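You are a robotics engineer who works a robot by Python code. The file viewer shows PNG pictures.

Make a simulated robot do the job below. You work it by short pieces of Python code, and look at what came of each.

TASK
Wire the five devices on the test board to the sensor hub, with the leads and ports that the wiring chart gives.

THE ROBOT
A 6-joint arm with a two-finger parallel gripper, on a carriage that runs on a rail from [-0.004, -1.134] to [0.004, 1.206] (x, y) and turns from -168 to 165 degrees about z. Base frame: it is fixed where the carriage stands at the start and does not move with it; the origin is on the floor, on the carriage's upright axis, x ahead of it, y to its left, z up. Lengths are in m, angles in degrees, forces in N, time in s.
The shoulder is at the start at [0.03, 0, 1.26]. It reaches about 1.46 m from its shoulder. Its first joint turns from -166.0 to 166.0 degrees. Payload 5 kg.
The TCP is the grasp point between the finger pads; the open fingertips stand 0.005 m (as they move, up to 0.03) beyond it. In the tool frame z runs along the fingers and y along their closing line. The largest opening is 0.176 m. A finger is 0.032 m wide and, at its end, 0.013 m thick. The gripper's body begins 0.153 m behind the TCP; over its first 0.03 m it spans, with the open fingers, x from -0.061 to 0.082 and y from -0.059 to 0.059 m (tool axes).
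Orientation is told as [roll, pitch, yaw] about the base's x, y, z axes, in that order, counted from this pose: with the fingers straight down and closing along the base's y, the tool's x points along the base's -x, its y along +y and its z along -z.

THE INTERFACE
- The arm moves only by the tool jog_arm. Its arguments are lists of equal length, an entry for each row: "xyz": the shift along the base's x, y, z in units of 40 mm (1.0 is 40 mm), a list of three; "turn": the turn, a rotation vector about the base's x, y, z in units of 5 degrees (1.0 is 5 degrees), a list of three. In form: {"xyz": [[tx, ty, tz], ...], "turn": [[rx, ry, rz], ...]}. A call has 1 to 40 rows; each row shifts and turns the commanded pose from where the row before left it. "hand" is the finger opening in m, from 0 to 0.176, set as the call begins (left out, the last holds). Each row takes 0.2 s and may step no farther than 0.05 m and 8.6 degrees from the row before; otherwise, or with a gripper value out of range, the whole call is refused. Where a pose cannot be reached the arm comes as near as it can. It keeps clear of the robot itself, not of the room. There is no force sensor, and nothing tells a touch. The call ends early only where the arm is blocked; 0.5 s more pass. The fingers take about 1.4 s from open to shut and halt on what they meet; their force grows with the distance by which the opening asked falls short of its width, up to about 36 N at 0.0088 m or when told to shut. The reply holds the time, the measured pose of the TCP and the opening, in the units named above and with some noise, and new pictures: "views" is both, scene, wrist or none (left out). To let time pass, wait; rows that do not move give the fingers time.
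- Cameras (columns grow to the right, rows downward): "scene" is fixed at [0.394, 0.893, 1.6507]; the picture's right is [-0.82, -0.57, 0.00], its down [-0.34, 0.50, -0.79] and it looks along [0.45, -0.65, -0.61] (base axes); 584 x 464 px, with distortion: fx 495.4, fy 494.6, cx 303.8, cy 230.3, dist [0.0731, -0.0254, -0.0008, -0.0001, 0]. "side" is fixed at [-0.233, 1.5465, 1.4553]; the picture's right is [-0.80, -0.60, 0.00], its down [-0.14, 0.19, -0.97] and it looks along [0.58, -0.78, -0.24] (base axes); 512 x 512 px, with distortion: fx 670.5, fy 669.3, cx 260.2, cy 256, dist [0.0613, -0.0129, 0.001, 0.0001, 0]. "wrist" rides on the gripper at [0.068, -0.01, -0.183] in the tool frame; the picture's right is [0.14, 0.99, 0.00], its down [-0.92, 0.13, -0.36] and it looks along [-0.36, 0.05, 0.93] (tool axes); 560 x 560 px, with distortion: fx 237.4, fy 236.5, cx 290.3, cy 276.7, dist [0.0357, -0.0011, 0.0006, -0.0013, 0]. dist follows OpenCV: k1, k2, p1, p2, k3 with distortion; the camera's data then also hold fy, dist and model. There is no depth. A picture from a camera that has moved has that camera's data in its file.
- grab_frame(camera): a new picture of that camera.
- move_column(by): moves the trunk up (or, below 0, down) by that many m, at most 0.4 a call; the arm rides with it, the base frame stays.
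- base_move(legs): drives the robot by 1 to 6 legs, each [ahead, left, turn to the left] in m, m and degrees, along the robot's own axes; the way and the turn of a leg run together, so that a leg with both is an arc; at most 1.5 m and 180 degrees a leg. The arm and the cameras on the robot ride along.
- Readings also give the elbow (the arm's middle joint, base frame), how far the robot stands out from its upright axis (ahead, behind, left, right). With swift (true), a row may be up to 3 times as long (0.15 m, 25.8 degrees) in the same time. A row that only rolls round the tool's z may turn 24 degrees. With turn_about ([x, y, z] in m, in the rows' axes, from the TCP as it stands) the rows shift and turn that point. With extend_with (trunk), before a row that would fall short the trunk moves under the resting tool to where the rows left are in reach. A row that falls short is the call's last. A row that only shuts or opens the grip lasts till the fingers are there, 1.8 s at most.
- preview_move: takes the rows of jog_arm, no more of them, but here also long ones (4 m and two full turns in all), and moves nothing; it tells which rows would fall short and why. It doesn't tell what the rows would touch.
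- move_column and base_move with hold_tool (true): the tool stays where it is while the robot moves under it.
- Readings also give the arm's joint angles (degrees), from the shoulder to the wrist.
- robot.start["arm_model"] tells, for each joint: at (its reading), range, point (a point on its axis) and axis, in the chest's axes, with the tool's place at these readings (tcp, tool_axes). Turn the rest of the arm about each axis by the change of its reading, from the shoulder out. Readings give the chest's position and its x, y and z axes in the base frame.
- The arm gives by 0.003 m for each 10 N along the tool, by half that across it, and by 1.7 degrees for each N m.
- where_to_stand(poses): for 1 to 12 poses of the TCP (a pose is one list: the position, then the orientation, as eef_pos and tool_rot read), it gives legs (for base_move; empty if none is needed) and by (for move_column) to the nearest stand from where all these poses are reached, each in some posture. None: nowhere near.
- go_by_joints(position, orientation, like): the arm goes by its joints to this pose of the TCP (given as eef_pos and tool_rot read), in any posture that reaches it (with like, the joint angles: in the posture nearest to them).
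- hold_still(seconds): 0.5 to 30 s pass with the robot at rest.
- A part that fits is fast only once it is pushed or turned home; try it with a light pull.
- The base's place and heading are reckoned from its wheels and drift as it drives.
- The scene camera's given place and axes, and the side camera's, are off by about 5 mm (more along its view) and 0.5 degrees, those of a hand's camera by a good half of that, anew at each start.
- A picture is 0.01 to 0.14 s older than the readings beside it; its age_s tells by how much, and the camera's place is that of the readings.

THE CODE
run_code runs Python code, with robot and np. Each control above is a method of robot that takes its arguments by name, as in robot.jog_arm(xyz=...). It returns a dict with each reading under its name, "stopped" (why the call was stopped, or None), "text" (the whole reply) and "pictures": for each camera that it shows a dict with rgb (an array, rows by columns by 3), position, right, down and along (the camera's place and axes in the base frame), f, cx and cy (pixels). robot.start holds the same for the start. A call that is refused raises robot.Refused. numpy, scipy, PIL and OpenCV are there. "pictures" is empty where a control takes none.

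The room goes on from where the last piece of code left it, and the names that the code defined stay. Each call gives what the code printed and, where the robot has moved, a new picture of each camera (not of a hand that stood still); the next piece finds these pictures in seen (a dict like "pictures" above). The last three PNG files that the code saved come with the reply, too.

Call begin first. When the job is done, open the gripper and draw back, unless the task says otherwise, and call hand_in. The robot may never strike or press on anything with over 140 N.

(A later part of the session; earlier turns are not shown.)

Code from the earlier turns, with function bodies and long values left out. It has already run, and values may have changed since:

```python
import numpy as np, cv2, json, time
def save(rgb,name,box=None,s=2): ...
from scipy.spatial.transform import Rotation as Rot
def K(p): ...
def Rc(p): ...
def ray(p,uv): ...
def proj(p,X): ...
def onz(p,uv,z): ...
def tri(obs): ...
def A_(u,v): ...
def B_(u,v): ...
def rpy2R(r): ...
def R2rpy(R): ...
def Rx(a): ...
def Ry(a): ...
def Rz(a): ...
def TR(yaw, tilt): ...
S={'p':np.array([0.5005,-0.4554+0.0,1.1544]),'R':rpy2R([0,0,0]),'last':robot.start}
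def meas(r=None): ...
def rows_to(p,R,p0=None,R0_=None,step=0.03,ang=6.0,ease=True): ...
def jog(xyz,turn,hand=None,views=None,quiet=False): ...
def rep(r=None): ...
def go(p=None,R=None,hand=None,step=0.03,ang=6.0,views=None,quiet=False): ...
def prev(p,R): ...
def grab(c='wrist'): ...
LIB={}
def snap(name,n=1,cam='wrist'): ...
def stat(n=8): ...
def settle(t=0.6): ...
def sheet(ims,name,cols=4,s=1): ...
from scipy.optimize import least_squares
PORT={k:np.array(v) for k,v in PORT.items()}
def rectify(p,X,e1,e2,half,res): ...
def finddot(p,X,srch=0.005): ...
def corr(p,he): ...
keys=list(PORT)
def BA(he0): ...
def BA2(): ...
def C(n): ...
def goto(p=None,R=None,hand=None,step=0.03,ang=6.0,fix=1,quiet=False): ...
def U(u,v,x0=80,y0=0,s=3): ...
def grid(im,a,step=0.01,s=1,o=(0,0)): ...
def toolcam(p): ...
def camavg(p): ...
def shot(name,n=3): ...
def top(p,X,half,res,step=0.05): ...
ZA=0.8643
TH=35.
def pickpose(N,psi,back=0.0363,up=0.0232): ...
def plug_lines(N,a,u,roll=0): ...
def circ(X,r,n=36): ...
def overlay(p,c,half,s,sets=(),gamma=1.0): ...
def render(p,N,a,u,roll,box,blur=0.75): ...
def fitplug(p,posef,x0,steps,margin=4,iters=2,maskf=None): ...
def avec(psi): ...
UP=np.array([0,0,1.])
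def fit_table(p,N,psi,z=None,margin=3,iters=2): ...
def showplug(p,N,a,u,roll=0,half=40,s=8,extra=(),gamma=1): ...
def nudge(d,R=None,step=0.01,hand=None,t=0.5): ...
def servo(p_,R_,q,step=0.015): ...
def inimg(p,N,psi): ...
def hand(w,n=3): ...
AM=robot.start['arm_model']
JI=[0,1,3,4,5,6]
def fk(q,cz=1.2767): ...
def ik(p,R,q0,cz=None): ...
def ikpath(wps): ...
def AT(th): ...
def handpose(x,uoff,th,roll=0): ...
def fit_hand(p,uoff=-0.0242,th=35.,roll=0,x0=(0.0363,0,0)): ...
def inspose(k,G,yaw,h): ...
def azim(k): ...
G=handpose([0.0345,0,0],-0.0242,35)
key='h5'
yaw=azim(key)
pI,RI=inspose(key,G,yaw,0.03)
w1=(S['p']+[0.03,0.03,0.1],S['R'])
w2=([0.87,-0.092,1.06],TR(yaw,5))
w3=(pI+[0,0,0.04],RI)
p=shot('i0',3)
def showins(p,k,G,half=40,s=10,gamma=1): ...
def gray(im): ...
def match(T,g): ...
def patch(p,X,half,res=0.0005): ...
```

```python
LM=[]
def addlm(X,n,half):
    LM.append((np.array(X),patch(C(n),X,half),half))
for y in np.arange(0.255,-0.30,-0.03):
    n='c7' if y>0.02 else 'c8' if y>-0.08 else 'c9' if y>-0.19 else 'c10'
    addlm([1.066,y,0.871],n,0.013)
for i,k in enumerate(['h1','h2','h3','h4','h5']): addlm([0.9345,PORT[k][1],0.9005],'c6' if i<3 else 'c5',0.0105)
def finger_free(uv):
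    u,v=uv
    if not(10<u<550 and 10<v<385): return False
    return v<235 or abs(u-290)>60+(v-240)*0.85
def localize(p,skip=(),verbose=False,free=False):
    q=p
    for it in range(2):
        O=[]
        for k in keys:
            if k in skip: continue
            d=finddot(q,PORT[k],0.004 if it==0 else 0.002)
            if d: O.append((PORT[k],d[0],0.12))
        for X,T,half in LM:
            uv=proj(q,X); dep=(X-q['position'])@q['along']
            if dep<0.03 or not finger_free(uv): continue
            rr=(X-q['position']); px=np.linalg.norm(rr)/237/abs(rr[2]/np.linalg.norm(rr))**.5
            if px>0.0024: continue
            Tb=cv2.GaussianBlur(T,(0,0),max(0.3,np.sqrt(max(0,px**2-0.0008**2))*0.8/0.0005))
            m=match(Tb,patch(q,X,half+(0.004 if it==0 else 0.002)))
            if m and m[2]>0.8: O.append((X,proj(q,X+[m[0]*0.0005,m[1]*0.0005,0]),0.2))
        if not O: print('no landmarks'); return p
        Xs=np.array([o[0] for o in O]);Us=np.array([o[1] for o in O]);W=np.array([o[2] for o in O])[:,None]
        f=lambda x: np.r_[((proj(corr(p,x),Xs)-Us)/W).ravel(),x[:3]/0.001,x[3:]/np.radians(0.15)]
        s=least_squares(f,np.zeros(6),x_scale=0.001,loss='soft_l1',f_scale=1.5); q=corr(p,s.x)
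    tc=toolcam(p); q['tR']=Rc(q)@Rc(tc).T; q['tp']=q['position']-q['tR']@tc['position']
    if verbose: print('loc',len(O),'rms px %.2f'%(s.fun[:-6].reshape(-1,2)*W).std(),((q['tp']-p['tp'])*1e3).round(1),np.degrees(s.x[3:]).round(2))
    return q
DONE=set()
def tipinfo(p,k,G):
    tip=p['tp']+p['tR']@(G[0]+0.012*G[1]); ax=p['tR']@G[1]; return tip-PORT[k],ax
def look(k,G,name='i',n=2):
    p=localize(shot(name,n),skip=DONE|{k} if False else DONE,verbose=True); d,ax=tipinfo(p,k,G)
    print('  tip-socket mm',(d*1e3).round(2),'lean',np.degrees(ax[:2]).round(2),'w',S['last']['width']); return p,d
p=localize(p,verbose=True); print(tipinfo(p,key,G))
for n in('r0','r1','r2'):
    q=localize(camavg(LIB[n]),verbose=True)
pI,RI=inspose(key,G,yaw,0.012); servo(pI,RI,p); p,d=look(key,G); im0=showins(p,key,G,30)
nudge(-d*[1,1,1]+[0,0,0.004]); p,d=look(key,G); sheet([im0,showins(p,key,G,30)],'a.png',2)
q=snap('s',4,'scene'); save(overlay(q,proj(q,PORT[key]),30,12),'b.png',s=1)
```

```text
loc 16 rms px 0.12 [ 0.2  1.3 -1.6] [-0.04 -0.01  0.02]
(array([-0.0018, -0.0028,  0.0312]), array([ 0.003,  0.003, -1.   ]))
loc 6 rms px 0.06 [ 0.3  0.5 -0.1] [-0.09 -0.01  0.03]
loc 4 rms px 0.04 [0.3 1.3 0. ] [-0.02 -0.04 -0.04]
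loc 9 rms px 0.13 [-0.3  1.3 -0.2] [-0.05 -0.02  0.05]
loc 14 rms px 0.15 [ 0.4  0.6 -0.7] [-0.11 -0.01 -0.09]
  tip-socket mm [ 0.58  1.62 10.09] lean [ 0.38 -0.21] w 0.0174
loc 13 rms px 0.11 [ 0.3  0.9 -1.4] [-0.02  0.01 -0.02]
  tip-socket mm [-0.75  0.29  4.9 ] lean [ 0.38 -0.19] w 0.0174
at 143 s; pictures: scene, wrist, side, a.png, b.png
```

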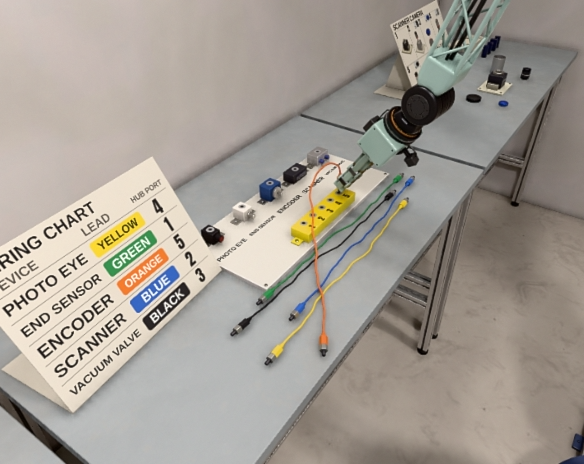

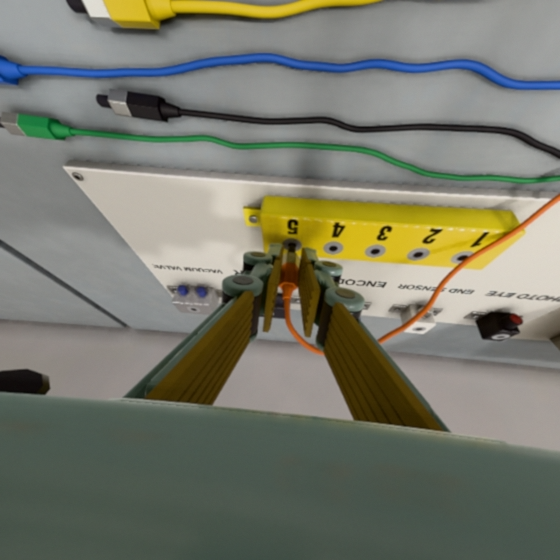

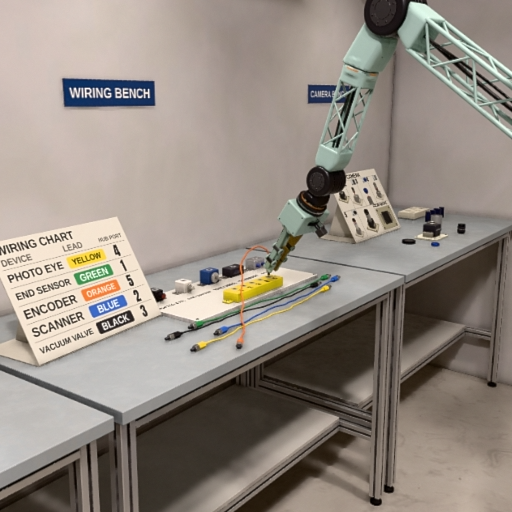

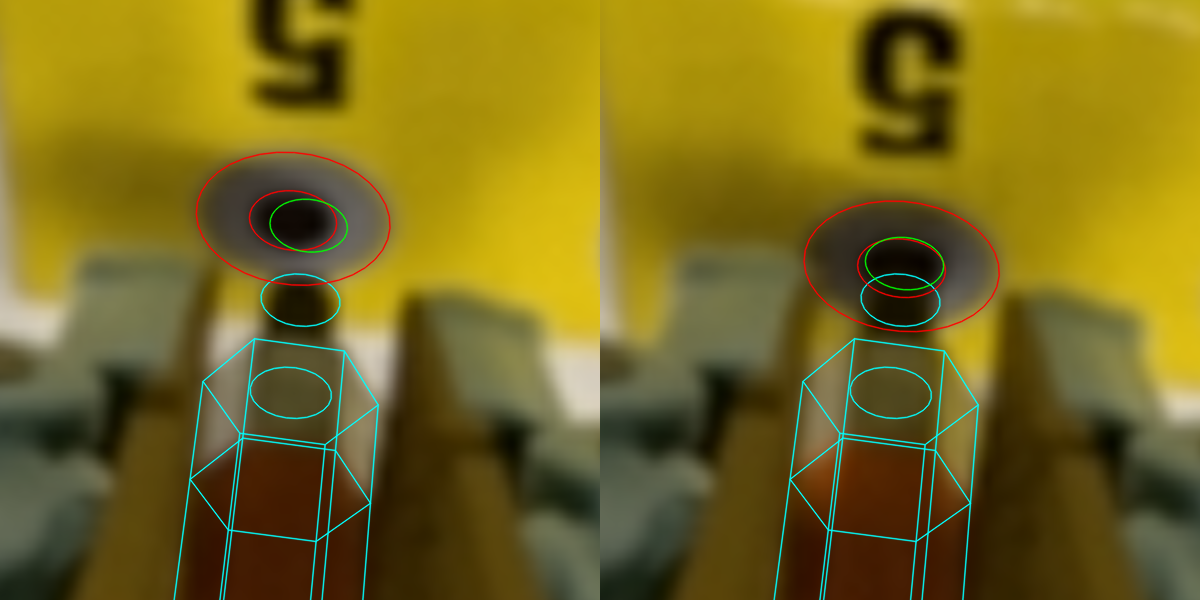

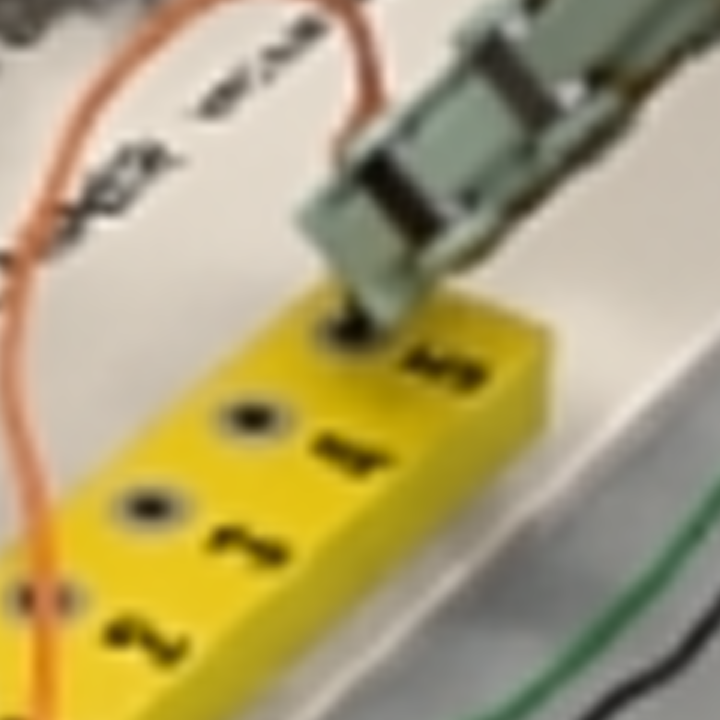

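```python
nudge([-d[0]*0.8,-d[1]*0.8,-0.0025]); p,d=look(key,G); ims=[showins(p,key,G,30,8)]
z0=d[2]; zc=z0
for i in range(3):
    nudge([-0.5*d[0],-0.5*d[1],-0.002] if d[2]>1e-3 else [0,0,-0.002]); zc-=0.002; p,d=look(key,G); print('   cmd z',round(zc*1e3,1),fit_hand(p,x0=(0.0345,0,0))[1]); ims.append(showins(p,key,G,30,8))
sheet(ims,'a.png',2)
```

```text
loc 13 rms px 0.12 [ 0.3  0.8 -1.5] [ 0.01  0.04 -0.06]
  tip-socket mm [-0.04 -0.5   1.81] lean [ 0.36 -0.18] w 0.0174
loc 13 rms px 0.11 [-0.5  0.5 -1.3] [-0.05  0.02 -0.07]
  tip-socket mm [ 0.81  0.06 -0.16] lean [ 0.35 -0.18] w 0.0174
   cmd z -0.2 [ 0.0355  0.0003 -0.1005]
loc 13 rms px 0.11 [ 0.  -0.1 -1. ] [-0.04 -0.01  0.  ]
  tip-socket mm [ 0.84  0.06 -1.29] lean [ 0.37 -0.19] w 0.0174
   cmd z -2.2 [ 0.0353  0.0004 -0.3805]
loc 13 rms px 0.12 [ 0.5 -0.3 -0.8] [-0.05 -0.1  -0.08]
  tip-socket mm [ 1.3  -0.   -3.42] lean [0.19 0.01] w 0.0174
   cmd z -4.2 [ 0.035   0.0003 -0.4442]
at 148 s; pictures: scene, wrist, side, a.png
```

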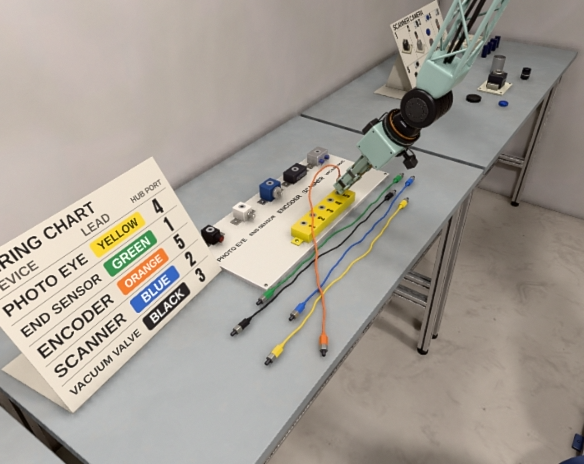

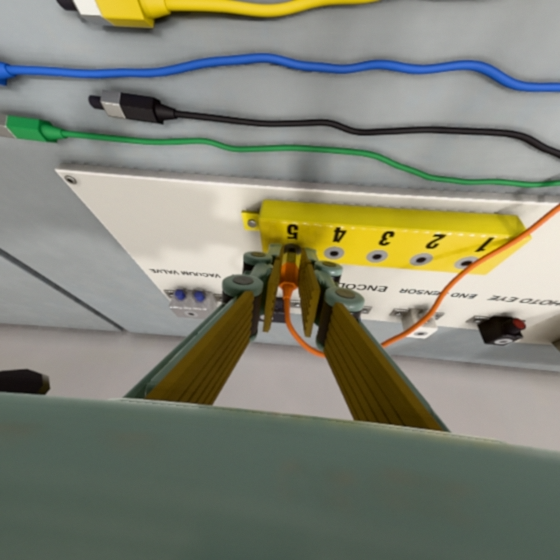

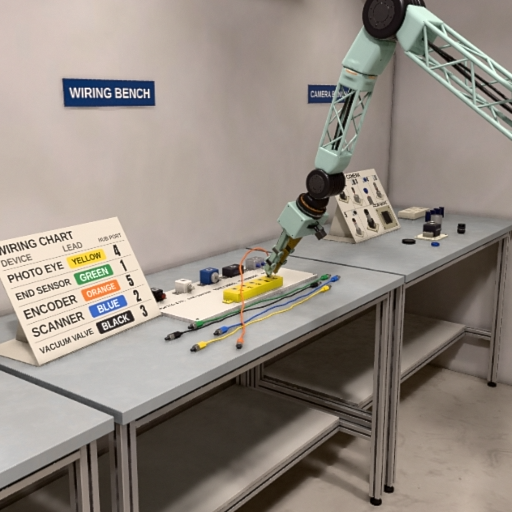

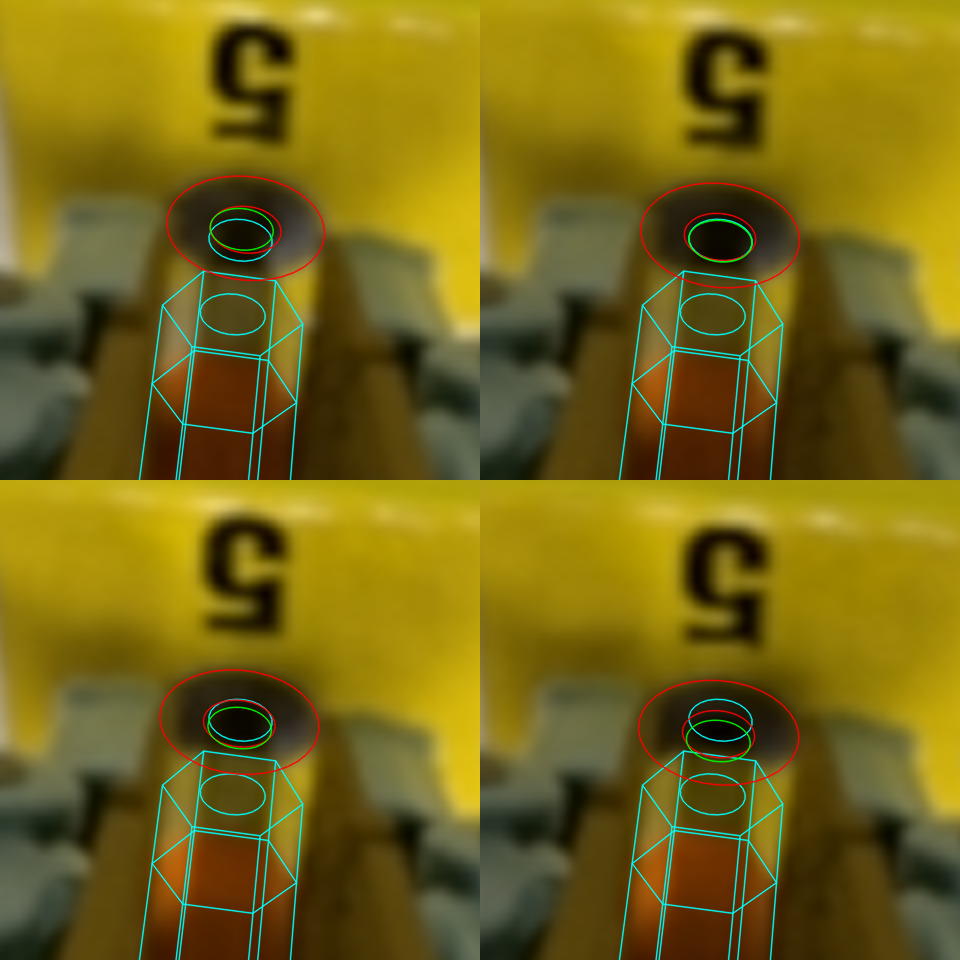

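```python
ims=[]
for i in range(5):
    nudge([0,0,-0.002]); zc-=0.002; p,d=look(key,G); print('   cmd z',round(zc*1e3,1),fit_hand(p,x0=(0.0345,0,0))[1]); ims.append(showins(p,key,G,30,7))
    if d[2]-zc>0.005: break
sheet(ims,'a.png',3)
```

```text
loc 12 rms px 0.14 [ 0.8 -0.1 -1.2] [-0.07 -0.   -0.03]
  tip-socket mm [ 1.37  0.01 -4.33] lean [ 0.39 -0.06] w 0.0174
   cmd z -6.2 [ 0.0351  0.0003 -0.3429]
loc 12 rms px 0.10 [ 1.   1.3 -1.4] [-0.07  0.03  0.02]
  tip-socket mm [ 1.32 -0.04 -6.72] lean [ 0.13 -0.08] w 0.0174
   cmd z -8.2 [ 0.0349  0.0002 -0.1996]
loc 12 rms px 0.13 [ 0.4  0.6 -1. ] [-0.1  -0.03  0.04]
  tip-socket mm [ 1.31 -0.07 -7.76] lean [ 0.3 -0.1] w 0.0174
   cmd z -10.2 [ 0.0349  0.0002 -0.2006]
loc 11 rms px 0.12 [ 0.5  0.9 -0.8] [-0.08  0.03 -0.03]
  tip-socket mm [ 1.37 -0.04 -8.39] lean [ 0.37 -0.12] w 0.0174
   cmd z -12.2 [ 0.0348  0.0002 -0.1547]
loc 9 rms px 0.10 [ 0.2  0.8 -1.1] [-0.04 -0.01 -0.06]
  tip-socket mm [  1.39  -0.04 -11.2 ] lean [ 0.39 -0.11] w 0.0174
   cmd z -14.2 [ 0.0351  0.0002 -0.2018]
at 153 s; pictures: scene, wrist, side, a.png
```

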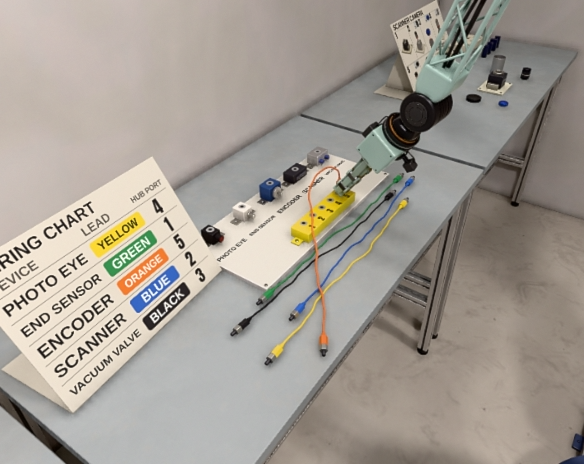

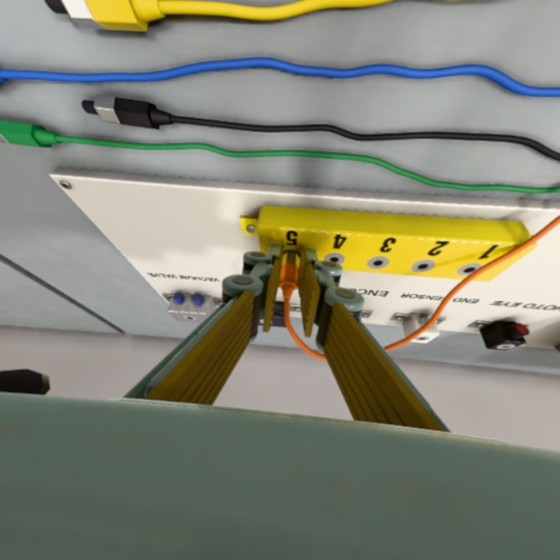

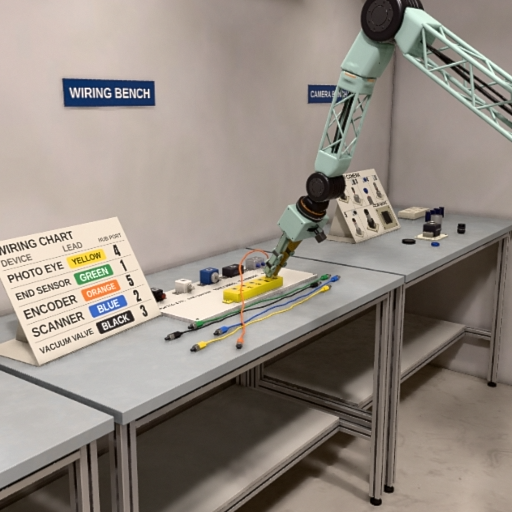

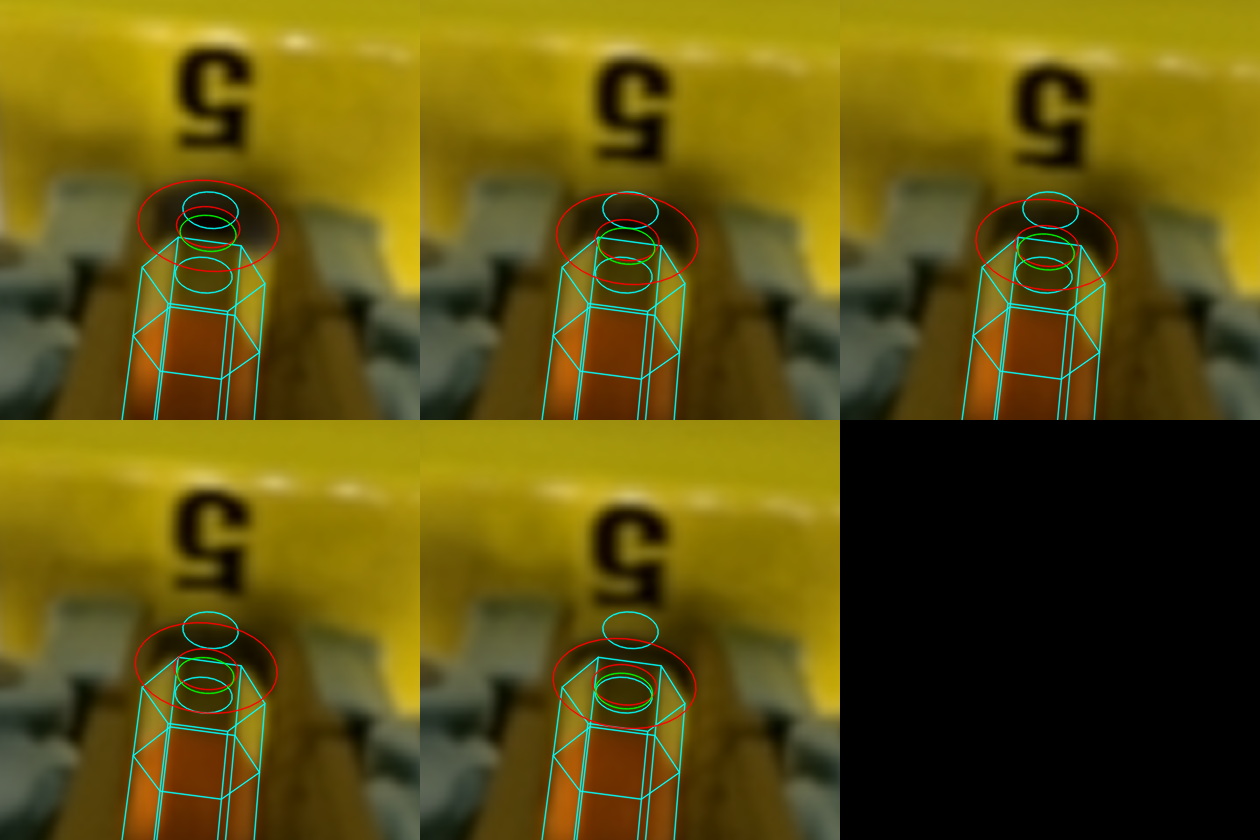

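```python
ims=[]
for i in range(3):
    nudge([0,0,-0.0015]); zc-=0.0015; p,d=look(key,G); print('   cmd z',round(zc*1e3,1),fit_hand(p,x0=(0.0345,0,0))[1]); ims.append(showins(p,key,G,30,7))
    if d[2]-zc>0.006: break
sheet(ims,'a.png',3)
q=snap('s',4,'scene'); save(overlay(q,proj(q,PORT[key]),30,12),'b.png',s=1)
```

```text
loc 9 rms px 0.12 [-0.1  1.1 -0.6] [-0.08 -0.01 -0.03]
  tip-socket mm [  1.41  -0.05 -12.17] lean [ 0.35 -0.11] w 0.0174
   cmd z -15.7 [ 0.0352  0.0002 -0.2027]
loc 9 rms px 0.12 [ 0.6  1.4 -0.7] [-0.01 -0.06  0.  ]
  tip-socket mm [  1.46  -0.05 -13.14] lean [ 0.41 -0.09] w 0.0174
   cmd z -17.2 [ 0.0351  0.0003 -0.3988]
loc 10 rms px 0.16 [ 0.2  0.9 -1.4] [-0.03 -0.05 -0.03]
  tip-socket mm [  1.39  -0.07 -13.07] lean [ 0.63 -0.12] w 0.0174
   cmd z -18.7 [ 0.0351  0.0002 -0.2217]
at 155 s; pictures: scene, wrist, side, a.png, b.png
```

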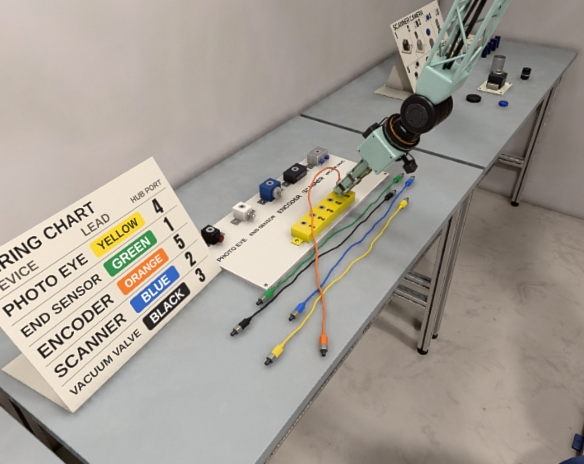

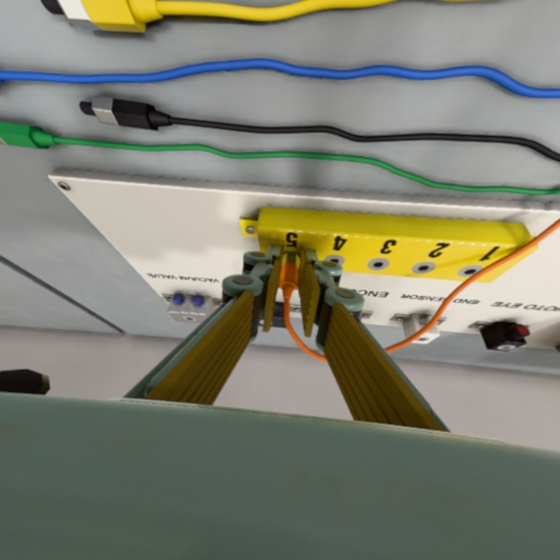

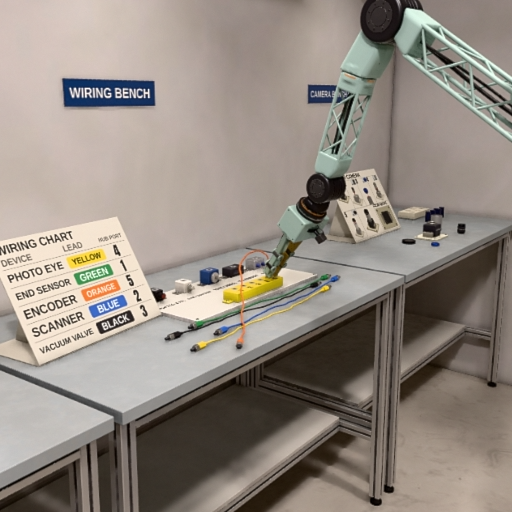

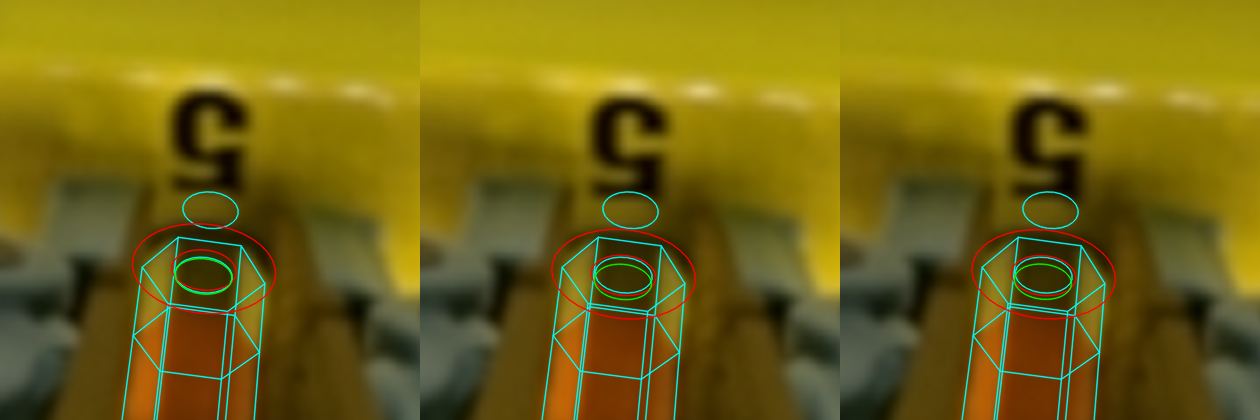

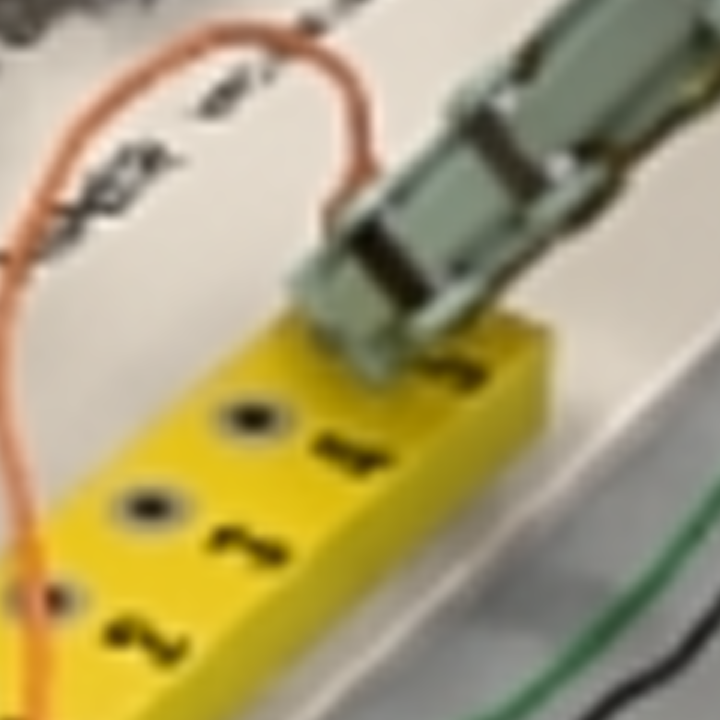

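```python
nudge([0,0,0.005]); zc+=0.005; p,d=look(key,G); print(zc)
nudge([0,0,0.0025]); zc+=0.0025; p,d=look(key,G); print(zc)
nudge([0,0,-0.007]); zc-=0.007; p,d=look(key,G); print(zc)
nudge([0,0,0.004]); print(hand(0.03))
nudge(-0.05*S['R'][:,2],step=0.012)
DONE.add(key)
p=localize(shot('d0',3),skip=DONE,verbose=True)
def showdone(p,k,yaw,half=40,s=8,gamma=0.8): return showplug(p,PORT[k],-UP,Rz(yaw)@np.array([-1.,0,0]),half=half,s=s,gamma=gamma)
def fit_done(p,k,yaw):
    u=Rz(yaw)@np.array([-1.,0,0]); v=np.cross(u,-UP)
    return fitplug(p,lambda x:(PORT[k]+x[0]*UP+x[1]*v,-UP,u,x[2]),[0,0,0],[0.001,0.0005,5],margin=2)
print(fit_done(p,key,yaw)); save(showdone(p,key,yaw),'a.png',s=1)
```

```text
loc 9 rms px 0.12 [ 0.2  0.9 -2. ] [-0.23  0.26  0.12]
  tip-socket mm [  1.33  -0.06 -13.08] lean [ 0.27 -0.32] w 0.0174
-0.013688440411924786
loc 9 rms px 0.14 [ 0.   0.3 -1. ] [-0.24 -0.07 -0.  ]
  tip-socket mm [  1.15   0.06 -12.91] lean [0.1  0.04] w 0.0174
-0.011188440411924785
loc 10 rms px 0.11 [-1.1  0.3  0.1] [-0.18  0.35  0.17]
  tip-socket mm [  1.15  -0.05 -12.99] lean [ 0.63 -0.35] w 0.0174
-0.018188440411924786
0.0297
loc 9 rms px 0.06 [ 1.3  0.6 -0.9] [-0.03  0.02  0.03]
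(array([-0.0014, -0.0009,  5.0839]), np.float64(13.440205154228167))
at 164 s; pictures: scene, wrist, side, a.png
```

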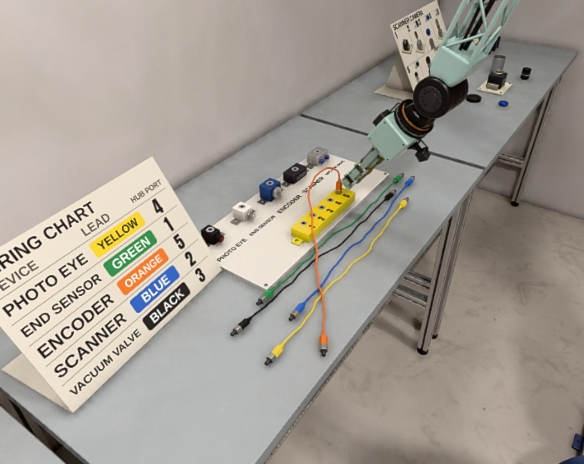

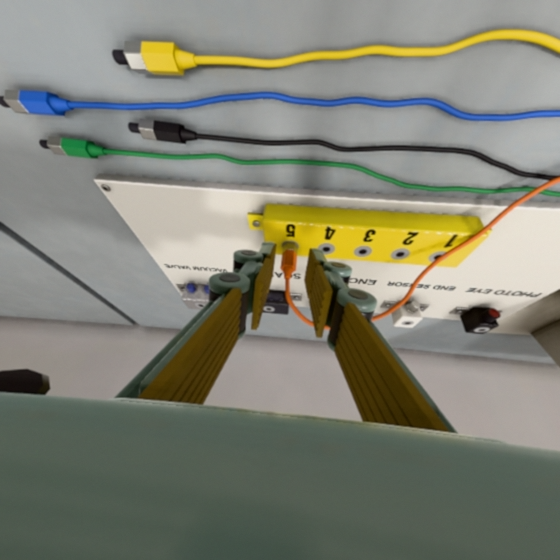

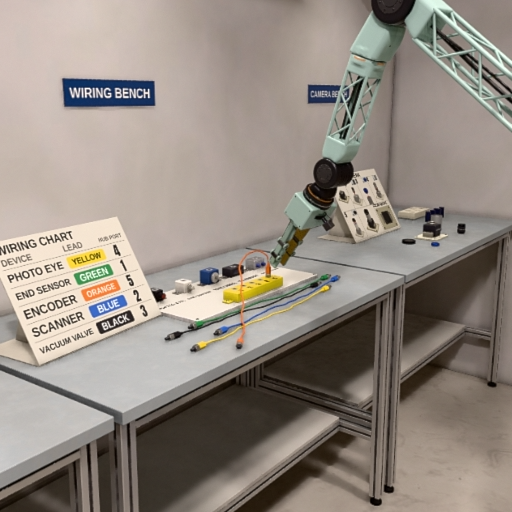

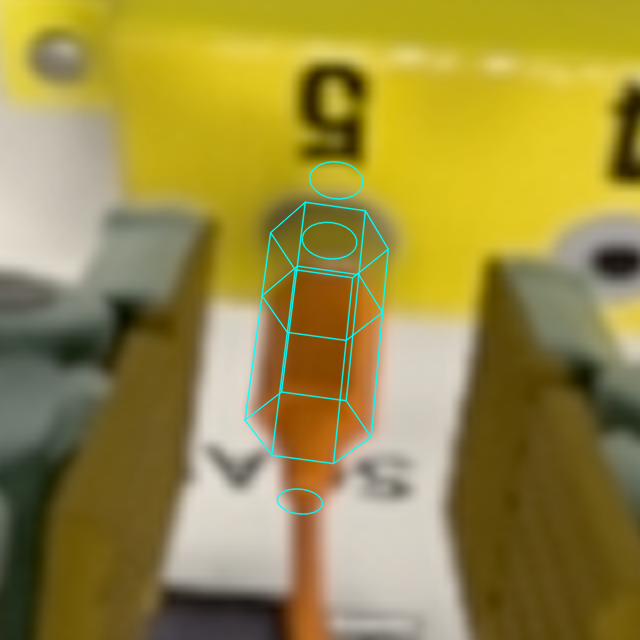

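```python
S['p'],S['R']=p['tp'].copy(),p['tR'].copy()
go([0.87,-0.091,1.08],TR(-6,-35),quiet=True)
go([0.87,-0.091,1.10],TR(-6,0),quiet=True)
go([0.80,0.27,1.02],TR(0,0),quiet=True); settle(); p=shot('v',2); rep()
save(top(p,[0.78,0.27,ZA],0.16,0.0004,0.02),'a.png',s=1)
```

```text
t 172.3 pos [0.7976 0.2661 1.0216] err mm [-2.4 -3.9  1.6] rot err [0.1 0.1 0.4] w 0.0298 q [-19.1, 44.3, 0.0, 97.2, 0.2, 38.4, 18.6]
at 172 s; pictures: scene, wrist, side, a.png
```

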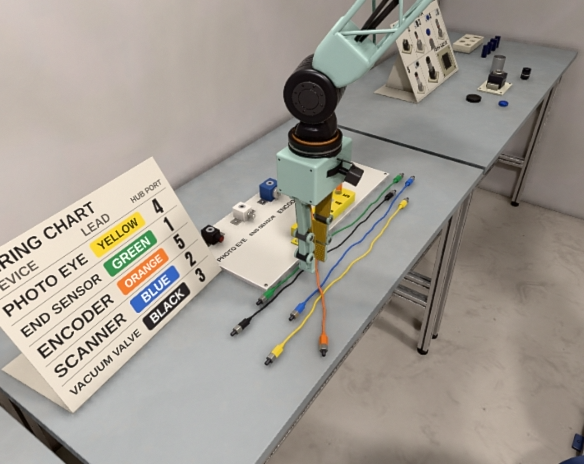

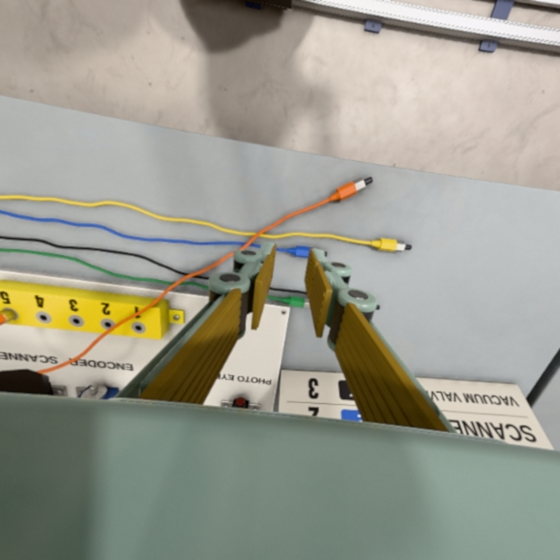

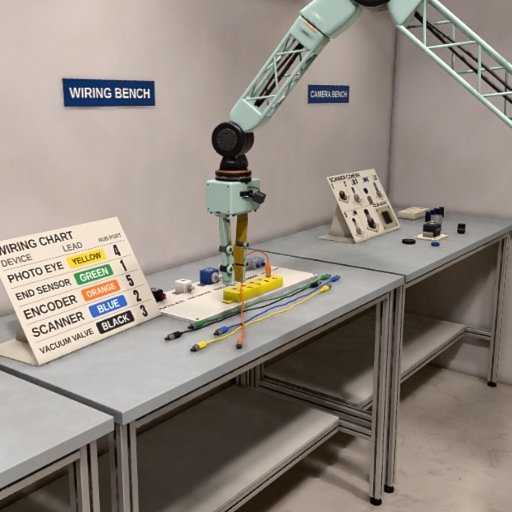

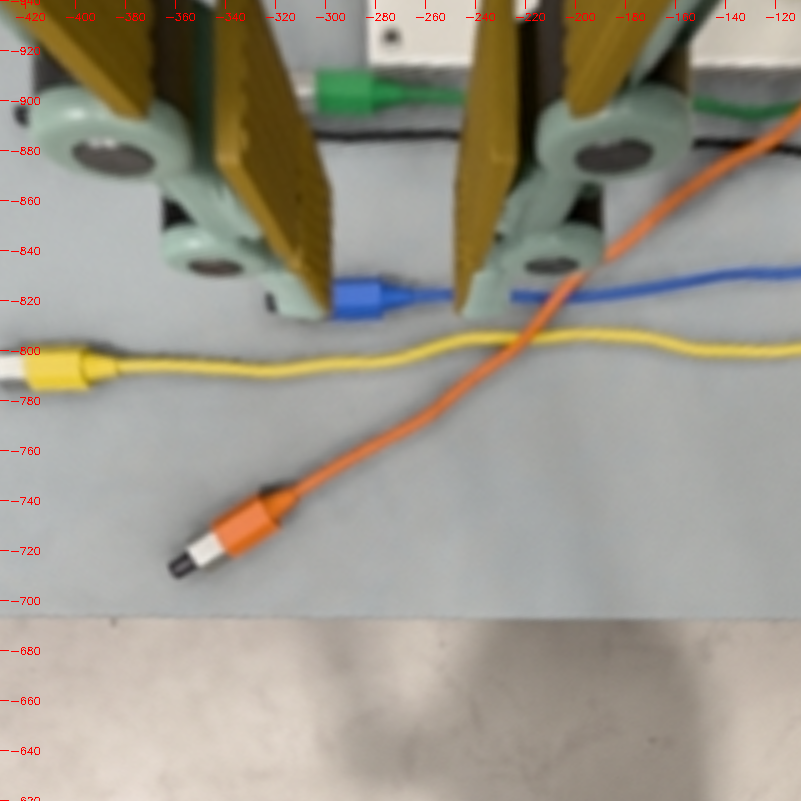

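```python
ZA=0.8665
def pickpose(N,psi,back=0.0368,up=0.0222):
    return np.array([N[0],N[1],ZA])-back*avec(psi)+[0,0,up],TR(psi+180,90-TH)
def hover(N,psi,w=0.028,h=0.05):
    pp,RR=pickpose(N,psi); go(pp+[0,0,h],RR,hand=w,step=0.025,ang=5,quiet=True); settle(0.6); rep()
    p=shot('p0',2); N,psi,e=fit_table(p,N,psi); print('fit',N,round(psi,1),round(e,1)); im0=showplug(p,N,avec(psi),UP,half=50,s=5)
    pp,RR=pickpose(N,psi); servo(pp+[0,0,0.02],RR,p); p=shot('p1',2); N,psi,e=fit_table(p,N,psi); print('fit',N,round(psi,1),round(e,1),'off',((p['tp']-pp)*1e3).round(1))
    sheet([im0,showplug(p,N,avec(psi),UP,half=50,s=5)],'a.png',2)
    return p,N,psi
def touch(p,N,psi):
    pp,RR=pickpose(N,psi); servo(pp+[0,0,0.005],RR,p,step=0.008)
    p=shot('p2',2); N,psi,e=fit_table(p,N,psi,iters=1); pp,RR=pickpose(N,psi); servo(pp+[0,0,0.0025],RR,p)
    log=[]
    for i in range(6):
        p=shot('p2',2); Nn,ps,e=fit_table(p,N,psi,iters=1); uv=inimg(p,Nn,ps); log.append((S['p'][2]-pp[2],p['tp'][2]-pp[2],uv[1]))
        print('  cmd %.1f'%(log[-1][0]*1e3),'est',((p['tp']-pp)*1e3).round(1),uv.round(2))
        if log[-1][1]-log[-1][0]-(log[0][1]-log[0][0])>0.0016 and i>=2 and abs(log[-1][2]-log[-2][2])<0.35: break
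        if i<5: nudge([0,0,-0.0012])
    ex=(log[-1][1]+log[-2][1])/2-log[-1][0]-(log[0][1]-log[0][0])
    nudge([0,0,max(0,ex-0.0002)]); p=shot('g0',2); Nn,ps,e=fit_table(p,N,psi,iters=1); uv=inimg(p,Nn,ps)
    print('  back %.1f'%(ex*1e3),'est',((p['tp']-pp)*1e3).round(1),uv.round(2)); return p,Nn,ps,uv[1]-log[-1][2]
def grip(uoff=-0.0223,lift=0.03):
    print('w',hand(0.021),hand(0.0)); p1=shot('g1',2); nudge([0,0,lift]); p2=shot('g2',3); w=S['last']['width']
    roll=0 if w>0.0163 else 30
    G1,x1,e1=fit_hand(p1,uoff,TH,roll,x0=(0.0365,0,0)); G,x,e=fit_hand(p2,uoff,TH,roll,x0=x1); print('w',w,x1,round(e1,1),x,round(e,1))
    sheet([showplug(toolcam(q),*g,half=35,gamma=0.8) for q,g in((p1,G1),(p2,G))],'b.png',2)
    return handpose([x[0],x[1]*0.5,0],uoff,TH,roll)
N,psi,e=fit_table(p,[0.717,0.353],123); print(N,psi,e)
S['p'],S['R']=p['tp'].copy(),p['tR'].copy()
pp,RR=pickpose(N,psi); ikpath([(pp+[0,0,0.12],RR),(pp,RR)])
go(pp+[0,0,0.12],RR,quiet=True)
p,N,psi=hover(N,psi)
```

```text
[0.7177 0.3504 0.8665] 123.1926163199548 6.555167510515234
[0.738 0.32  1.009] [-6. 58.  0. 90. 50. 73. 30.] min|q5| 41.9 cost 4.3e-25
[0.738 0.32  0.889] [-6. 66.  0. 87. 51. 70. 25.] min|q5| 69.6 cost 1.9e-17
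t 178.0 pos [0.7368 0.3194 0.9405] err mm [-1.  -0.2  1.8] rot err [-0.27  0.23 -0.  ] w 0.0276 q [-6.1, 62.4, 0.0, 88.9, 50.2, 71.0, 27.3]
fit [0.716  0.3509 0.8665] 123.0 7.7
fit [0.7169 0.35   0.8665] 123.1 7.5 off [ 0.9  0.9 19.3]
at 180 s; pictures: scene, wrist, side, a.png
```

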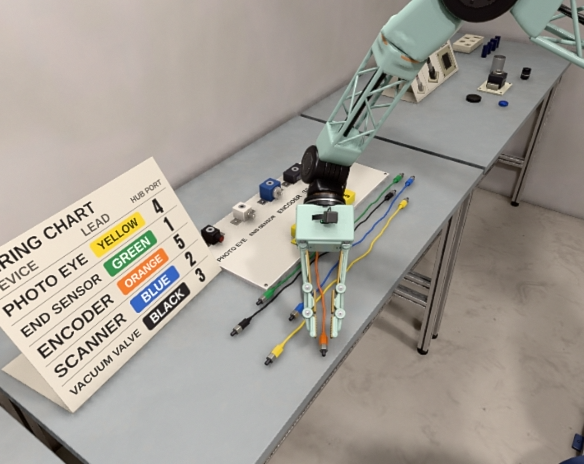

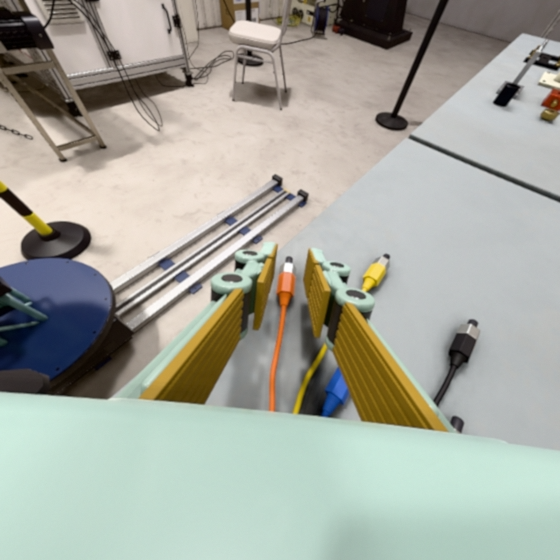

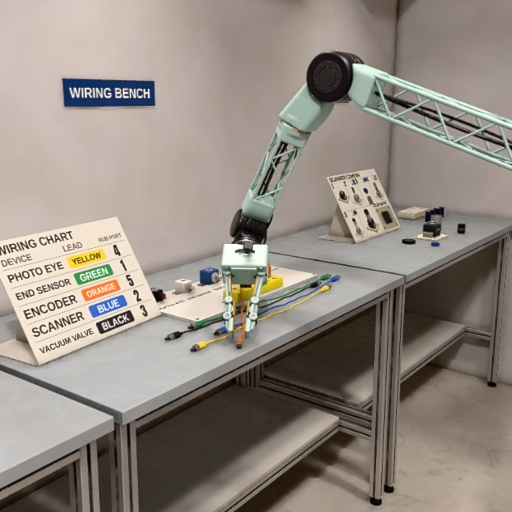

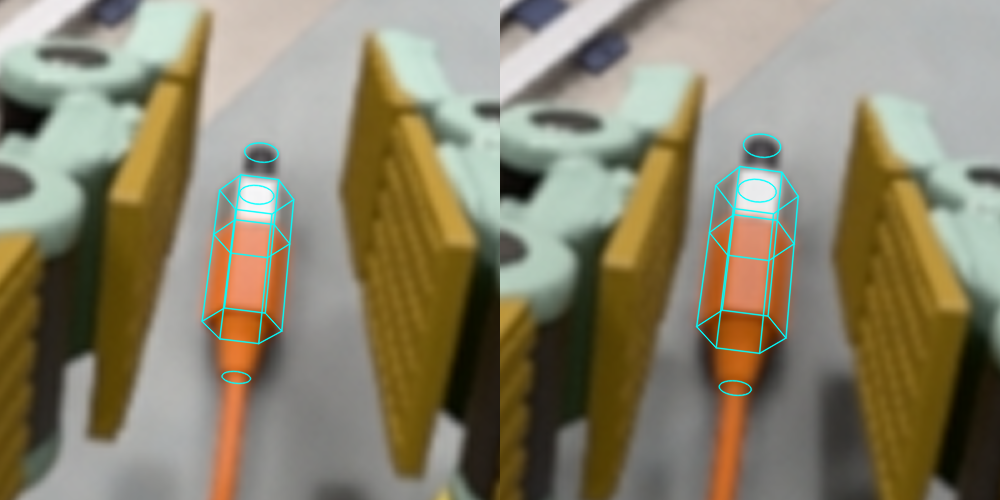

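```python
p,N,psi,dv=touch(p,N,psi); print(dv); G=grip()
```

```text
cmd 2.5 est [-0.6  1.3  3.3] [289.38 269.  ]
  cmd 1.3 est [-1.   1.6  2. ] [289.65 267.91]
  cmd 0.1 est [-1.2  1.3  2. ] [289.92 267.9 ]
  cmd -1.1 est [-0.9  0.4 -0. ] [289.89 268.01]
  cmd -2.3 est [-1.3  0.6  0.9] [290.16 267.97]
  back 1.9 est [-0.8  1.  -0. ] [289.96 267.9 ]
-0.0619439539291875
w 0.0208 0.017
w 0.017 [ 0.0359 -0.     -0.97  ] 6.7 [ 0.0361 -0.0001 -0.7876] 7.9
at 193 s; pictures: scene, wrist, side, b.png
```

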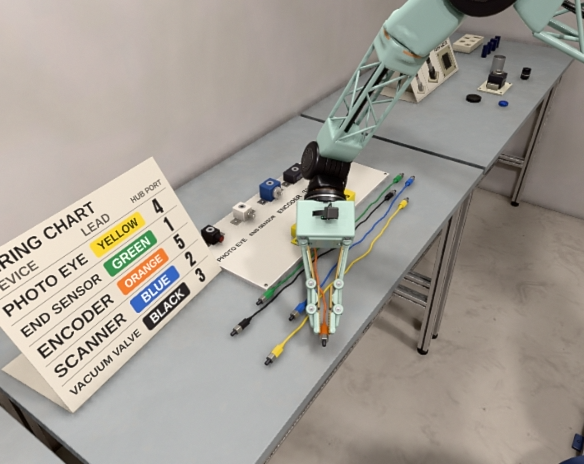

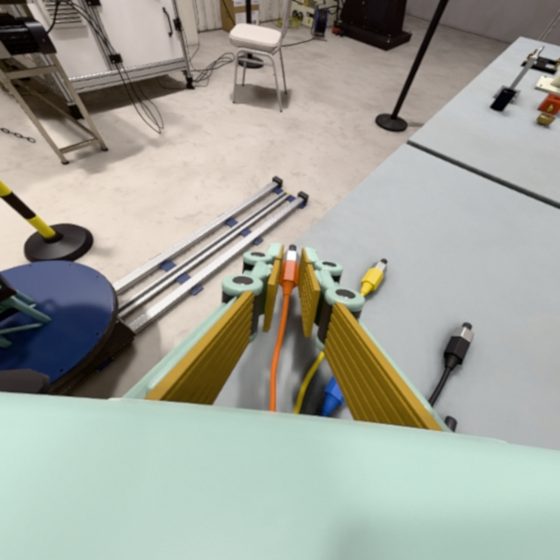

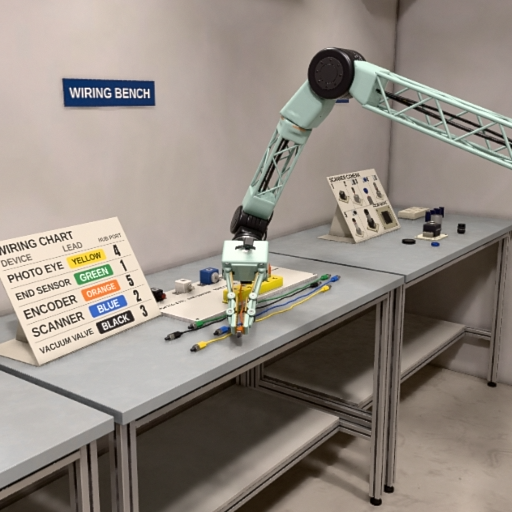

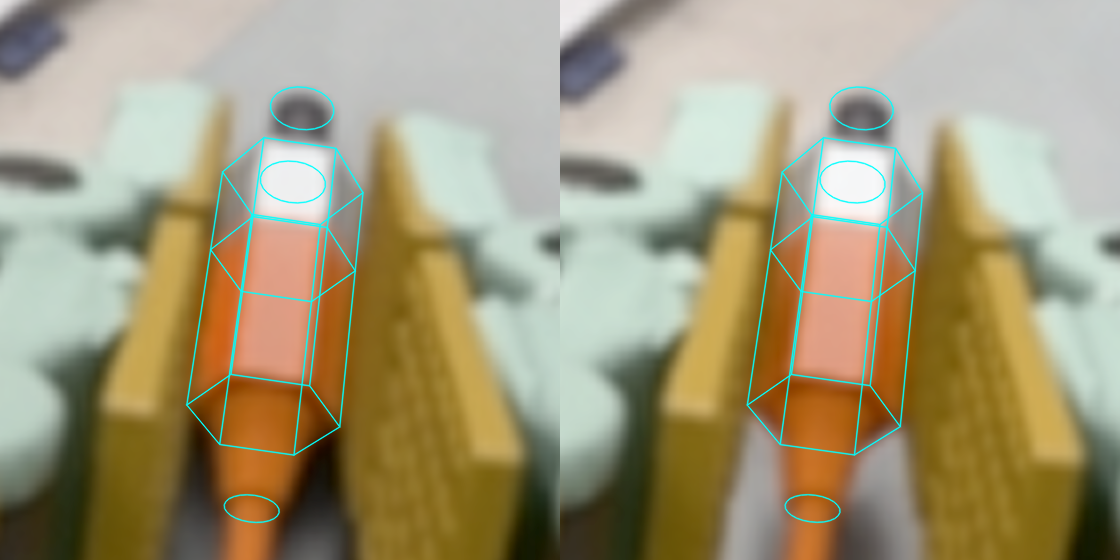

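```python
G,x,e=fit_hand(LIB['g2'],-0.0215,x0=(0.0355,0,0)); print(x); G=handpose([x[0],0,0],-0.0215,35)
def cone_dist(p_,R,k): return np.linalg.norm(np.array(p_)+R@(G[0]-0.046*G[1])-(PORT[k]+[0,0,0.046]))
key='enc'; yaw=-25; pI,RI=inspose(key,G,yaw,0.03)
W=[([0.78,0.26,1.05],TR(-57,50)),([0.92,0.17,1.17],TR(-35,0)),([1.02,0.12,1.15],TR(-25,-35))]
ikpath(W+[(pI,RI)]); print([round(cone_dist(*w,'h5'),3) for w in W])
for w in W: go(*w,step=0.02,ang=5)
settle(1)
```

```text
[ 0.0354 -0.0001 -0.8079]
[0.78 0.26 1.05] [-3. 55.  0. 86. 43. 75. 35.] min|q5| 70.4 cost 1.7e-16
[0.92 0.17 1.17] [-11.  43.   0.  77.   0.  59.  46.] min|q5| 59.4 cost 2.1e-25
[1.02 0.12 1.15] [-14.  42.   0.  91. -51.  27.  81.] min|q5| 27.4 cost 4.5e-20
[ 1.112 -0.008  0.993] [ -5.  56.   0.  82. -58.  19.  82.] min|q5| 19.4 cost 6.5e-27
[np.float64(0.399), np.float64(0.339), np.float64(0.311)]
t 195.5 pos [0.7786 0.2604 1.0493] err mm [-1.4  0.4 -0.7] rot err [-0.  -0.   0.2] w 0.017 q [-3.1, 54.8, 0.0, 85.9, 43.3, 75.3, 34.5]
t 198.6 pos [0.9196 0.1704 1.1705] err mm [-0.4  0.4  0.5] rot err [-0.08  0.06 -0.1 ] w 0.017 q [-10.9, 43.2, 0.0, 77.3, 0.0, 59.5, 45.9]
t 201.3 pos [1.0193 0.1211 1.1477] err mm [-0.7  1.1 -2.3] rot err [ 0.08  0.18 -0.2 ] w 0.017 q [-13.8, 42.2, 0.0, 91.3, -51.1, 27.6, 81.4]
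at 202 s; pictures: scene, wrist, side
```

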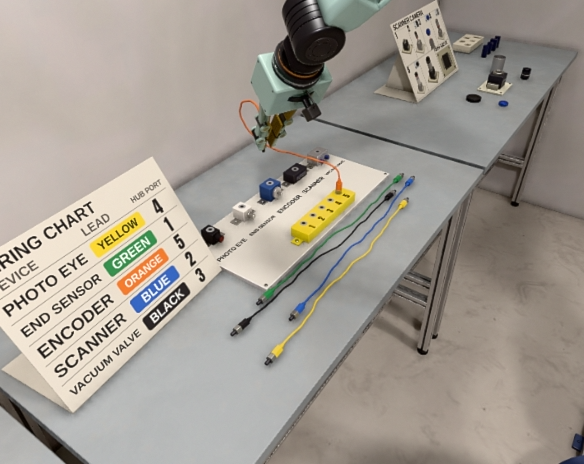

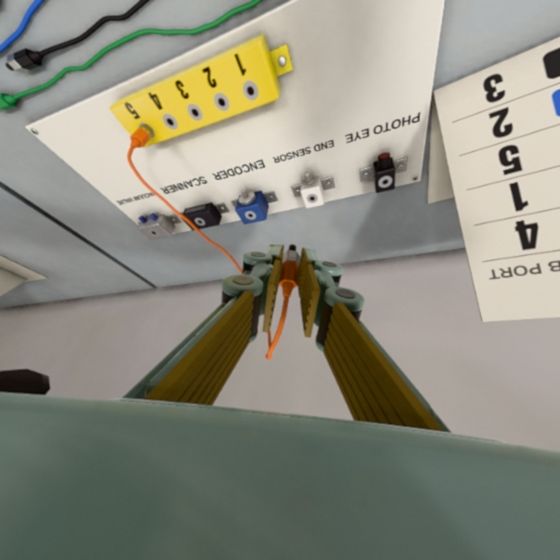

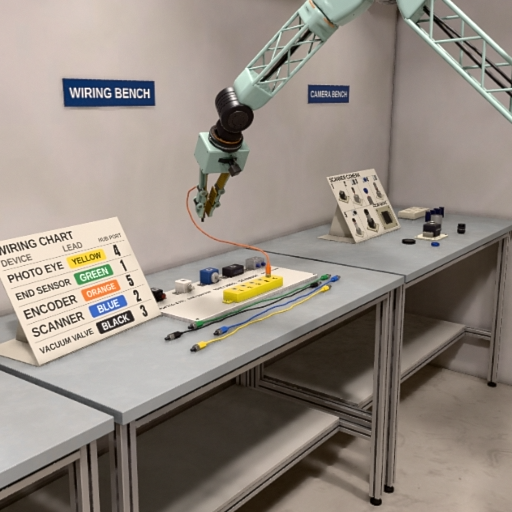

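```python
go([1.06,0.06,1.03],RI,step=0.02,quiet=True); go(pI,RI,step=0.015,quiet=True); settle(1)
p,d=look(key,G,n=3); print(fit_hand(p,-0.0215,x0=(0.0355,0,0))[1:]); save(showins(p,key,G,45,8),'a.png',s=1)
```

```text
loc 18 rms px 0.08 [ 0.7  0.8 -0.8] [ 0.04 -0.07  0.  ]
  tip-socket mm [-0.32  1.77 27.86] lean [ 0.22 -0.16] w 0.017
(array([ 0.0353,  0.    , -0.7091]), np.float64(6.759189257690435))
at 208 s; pictures: scene, wrist, side, a.png
```

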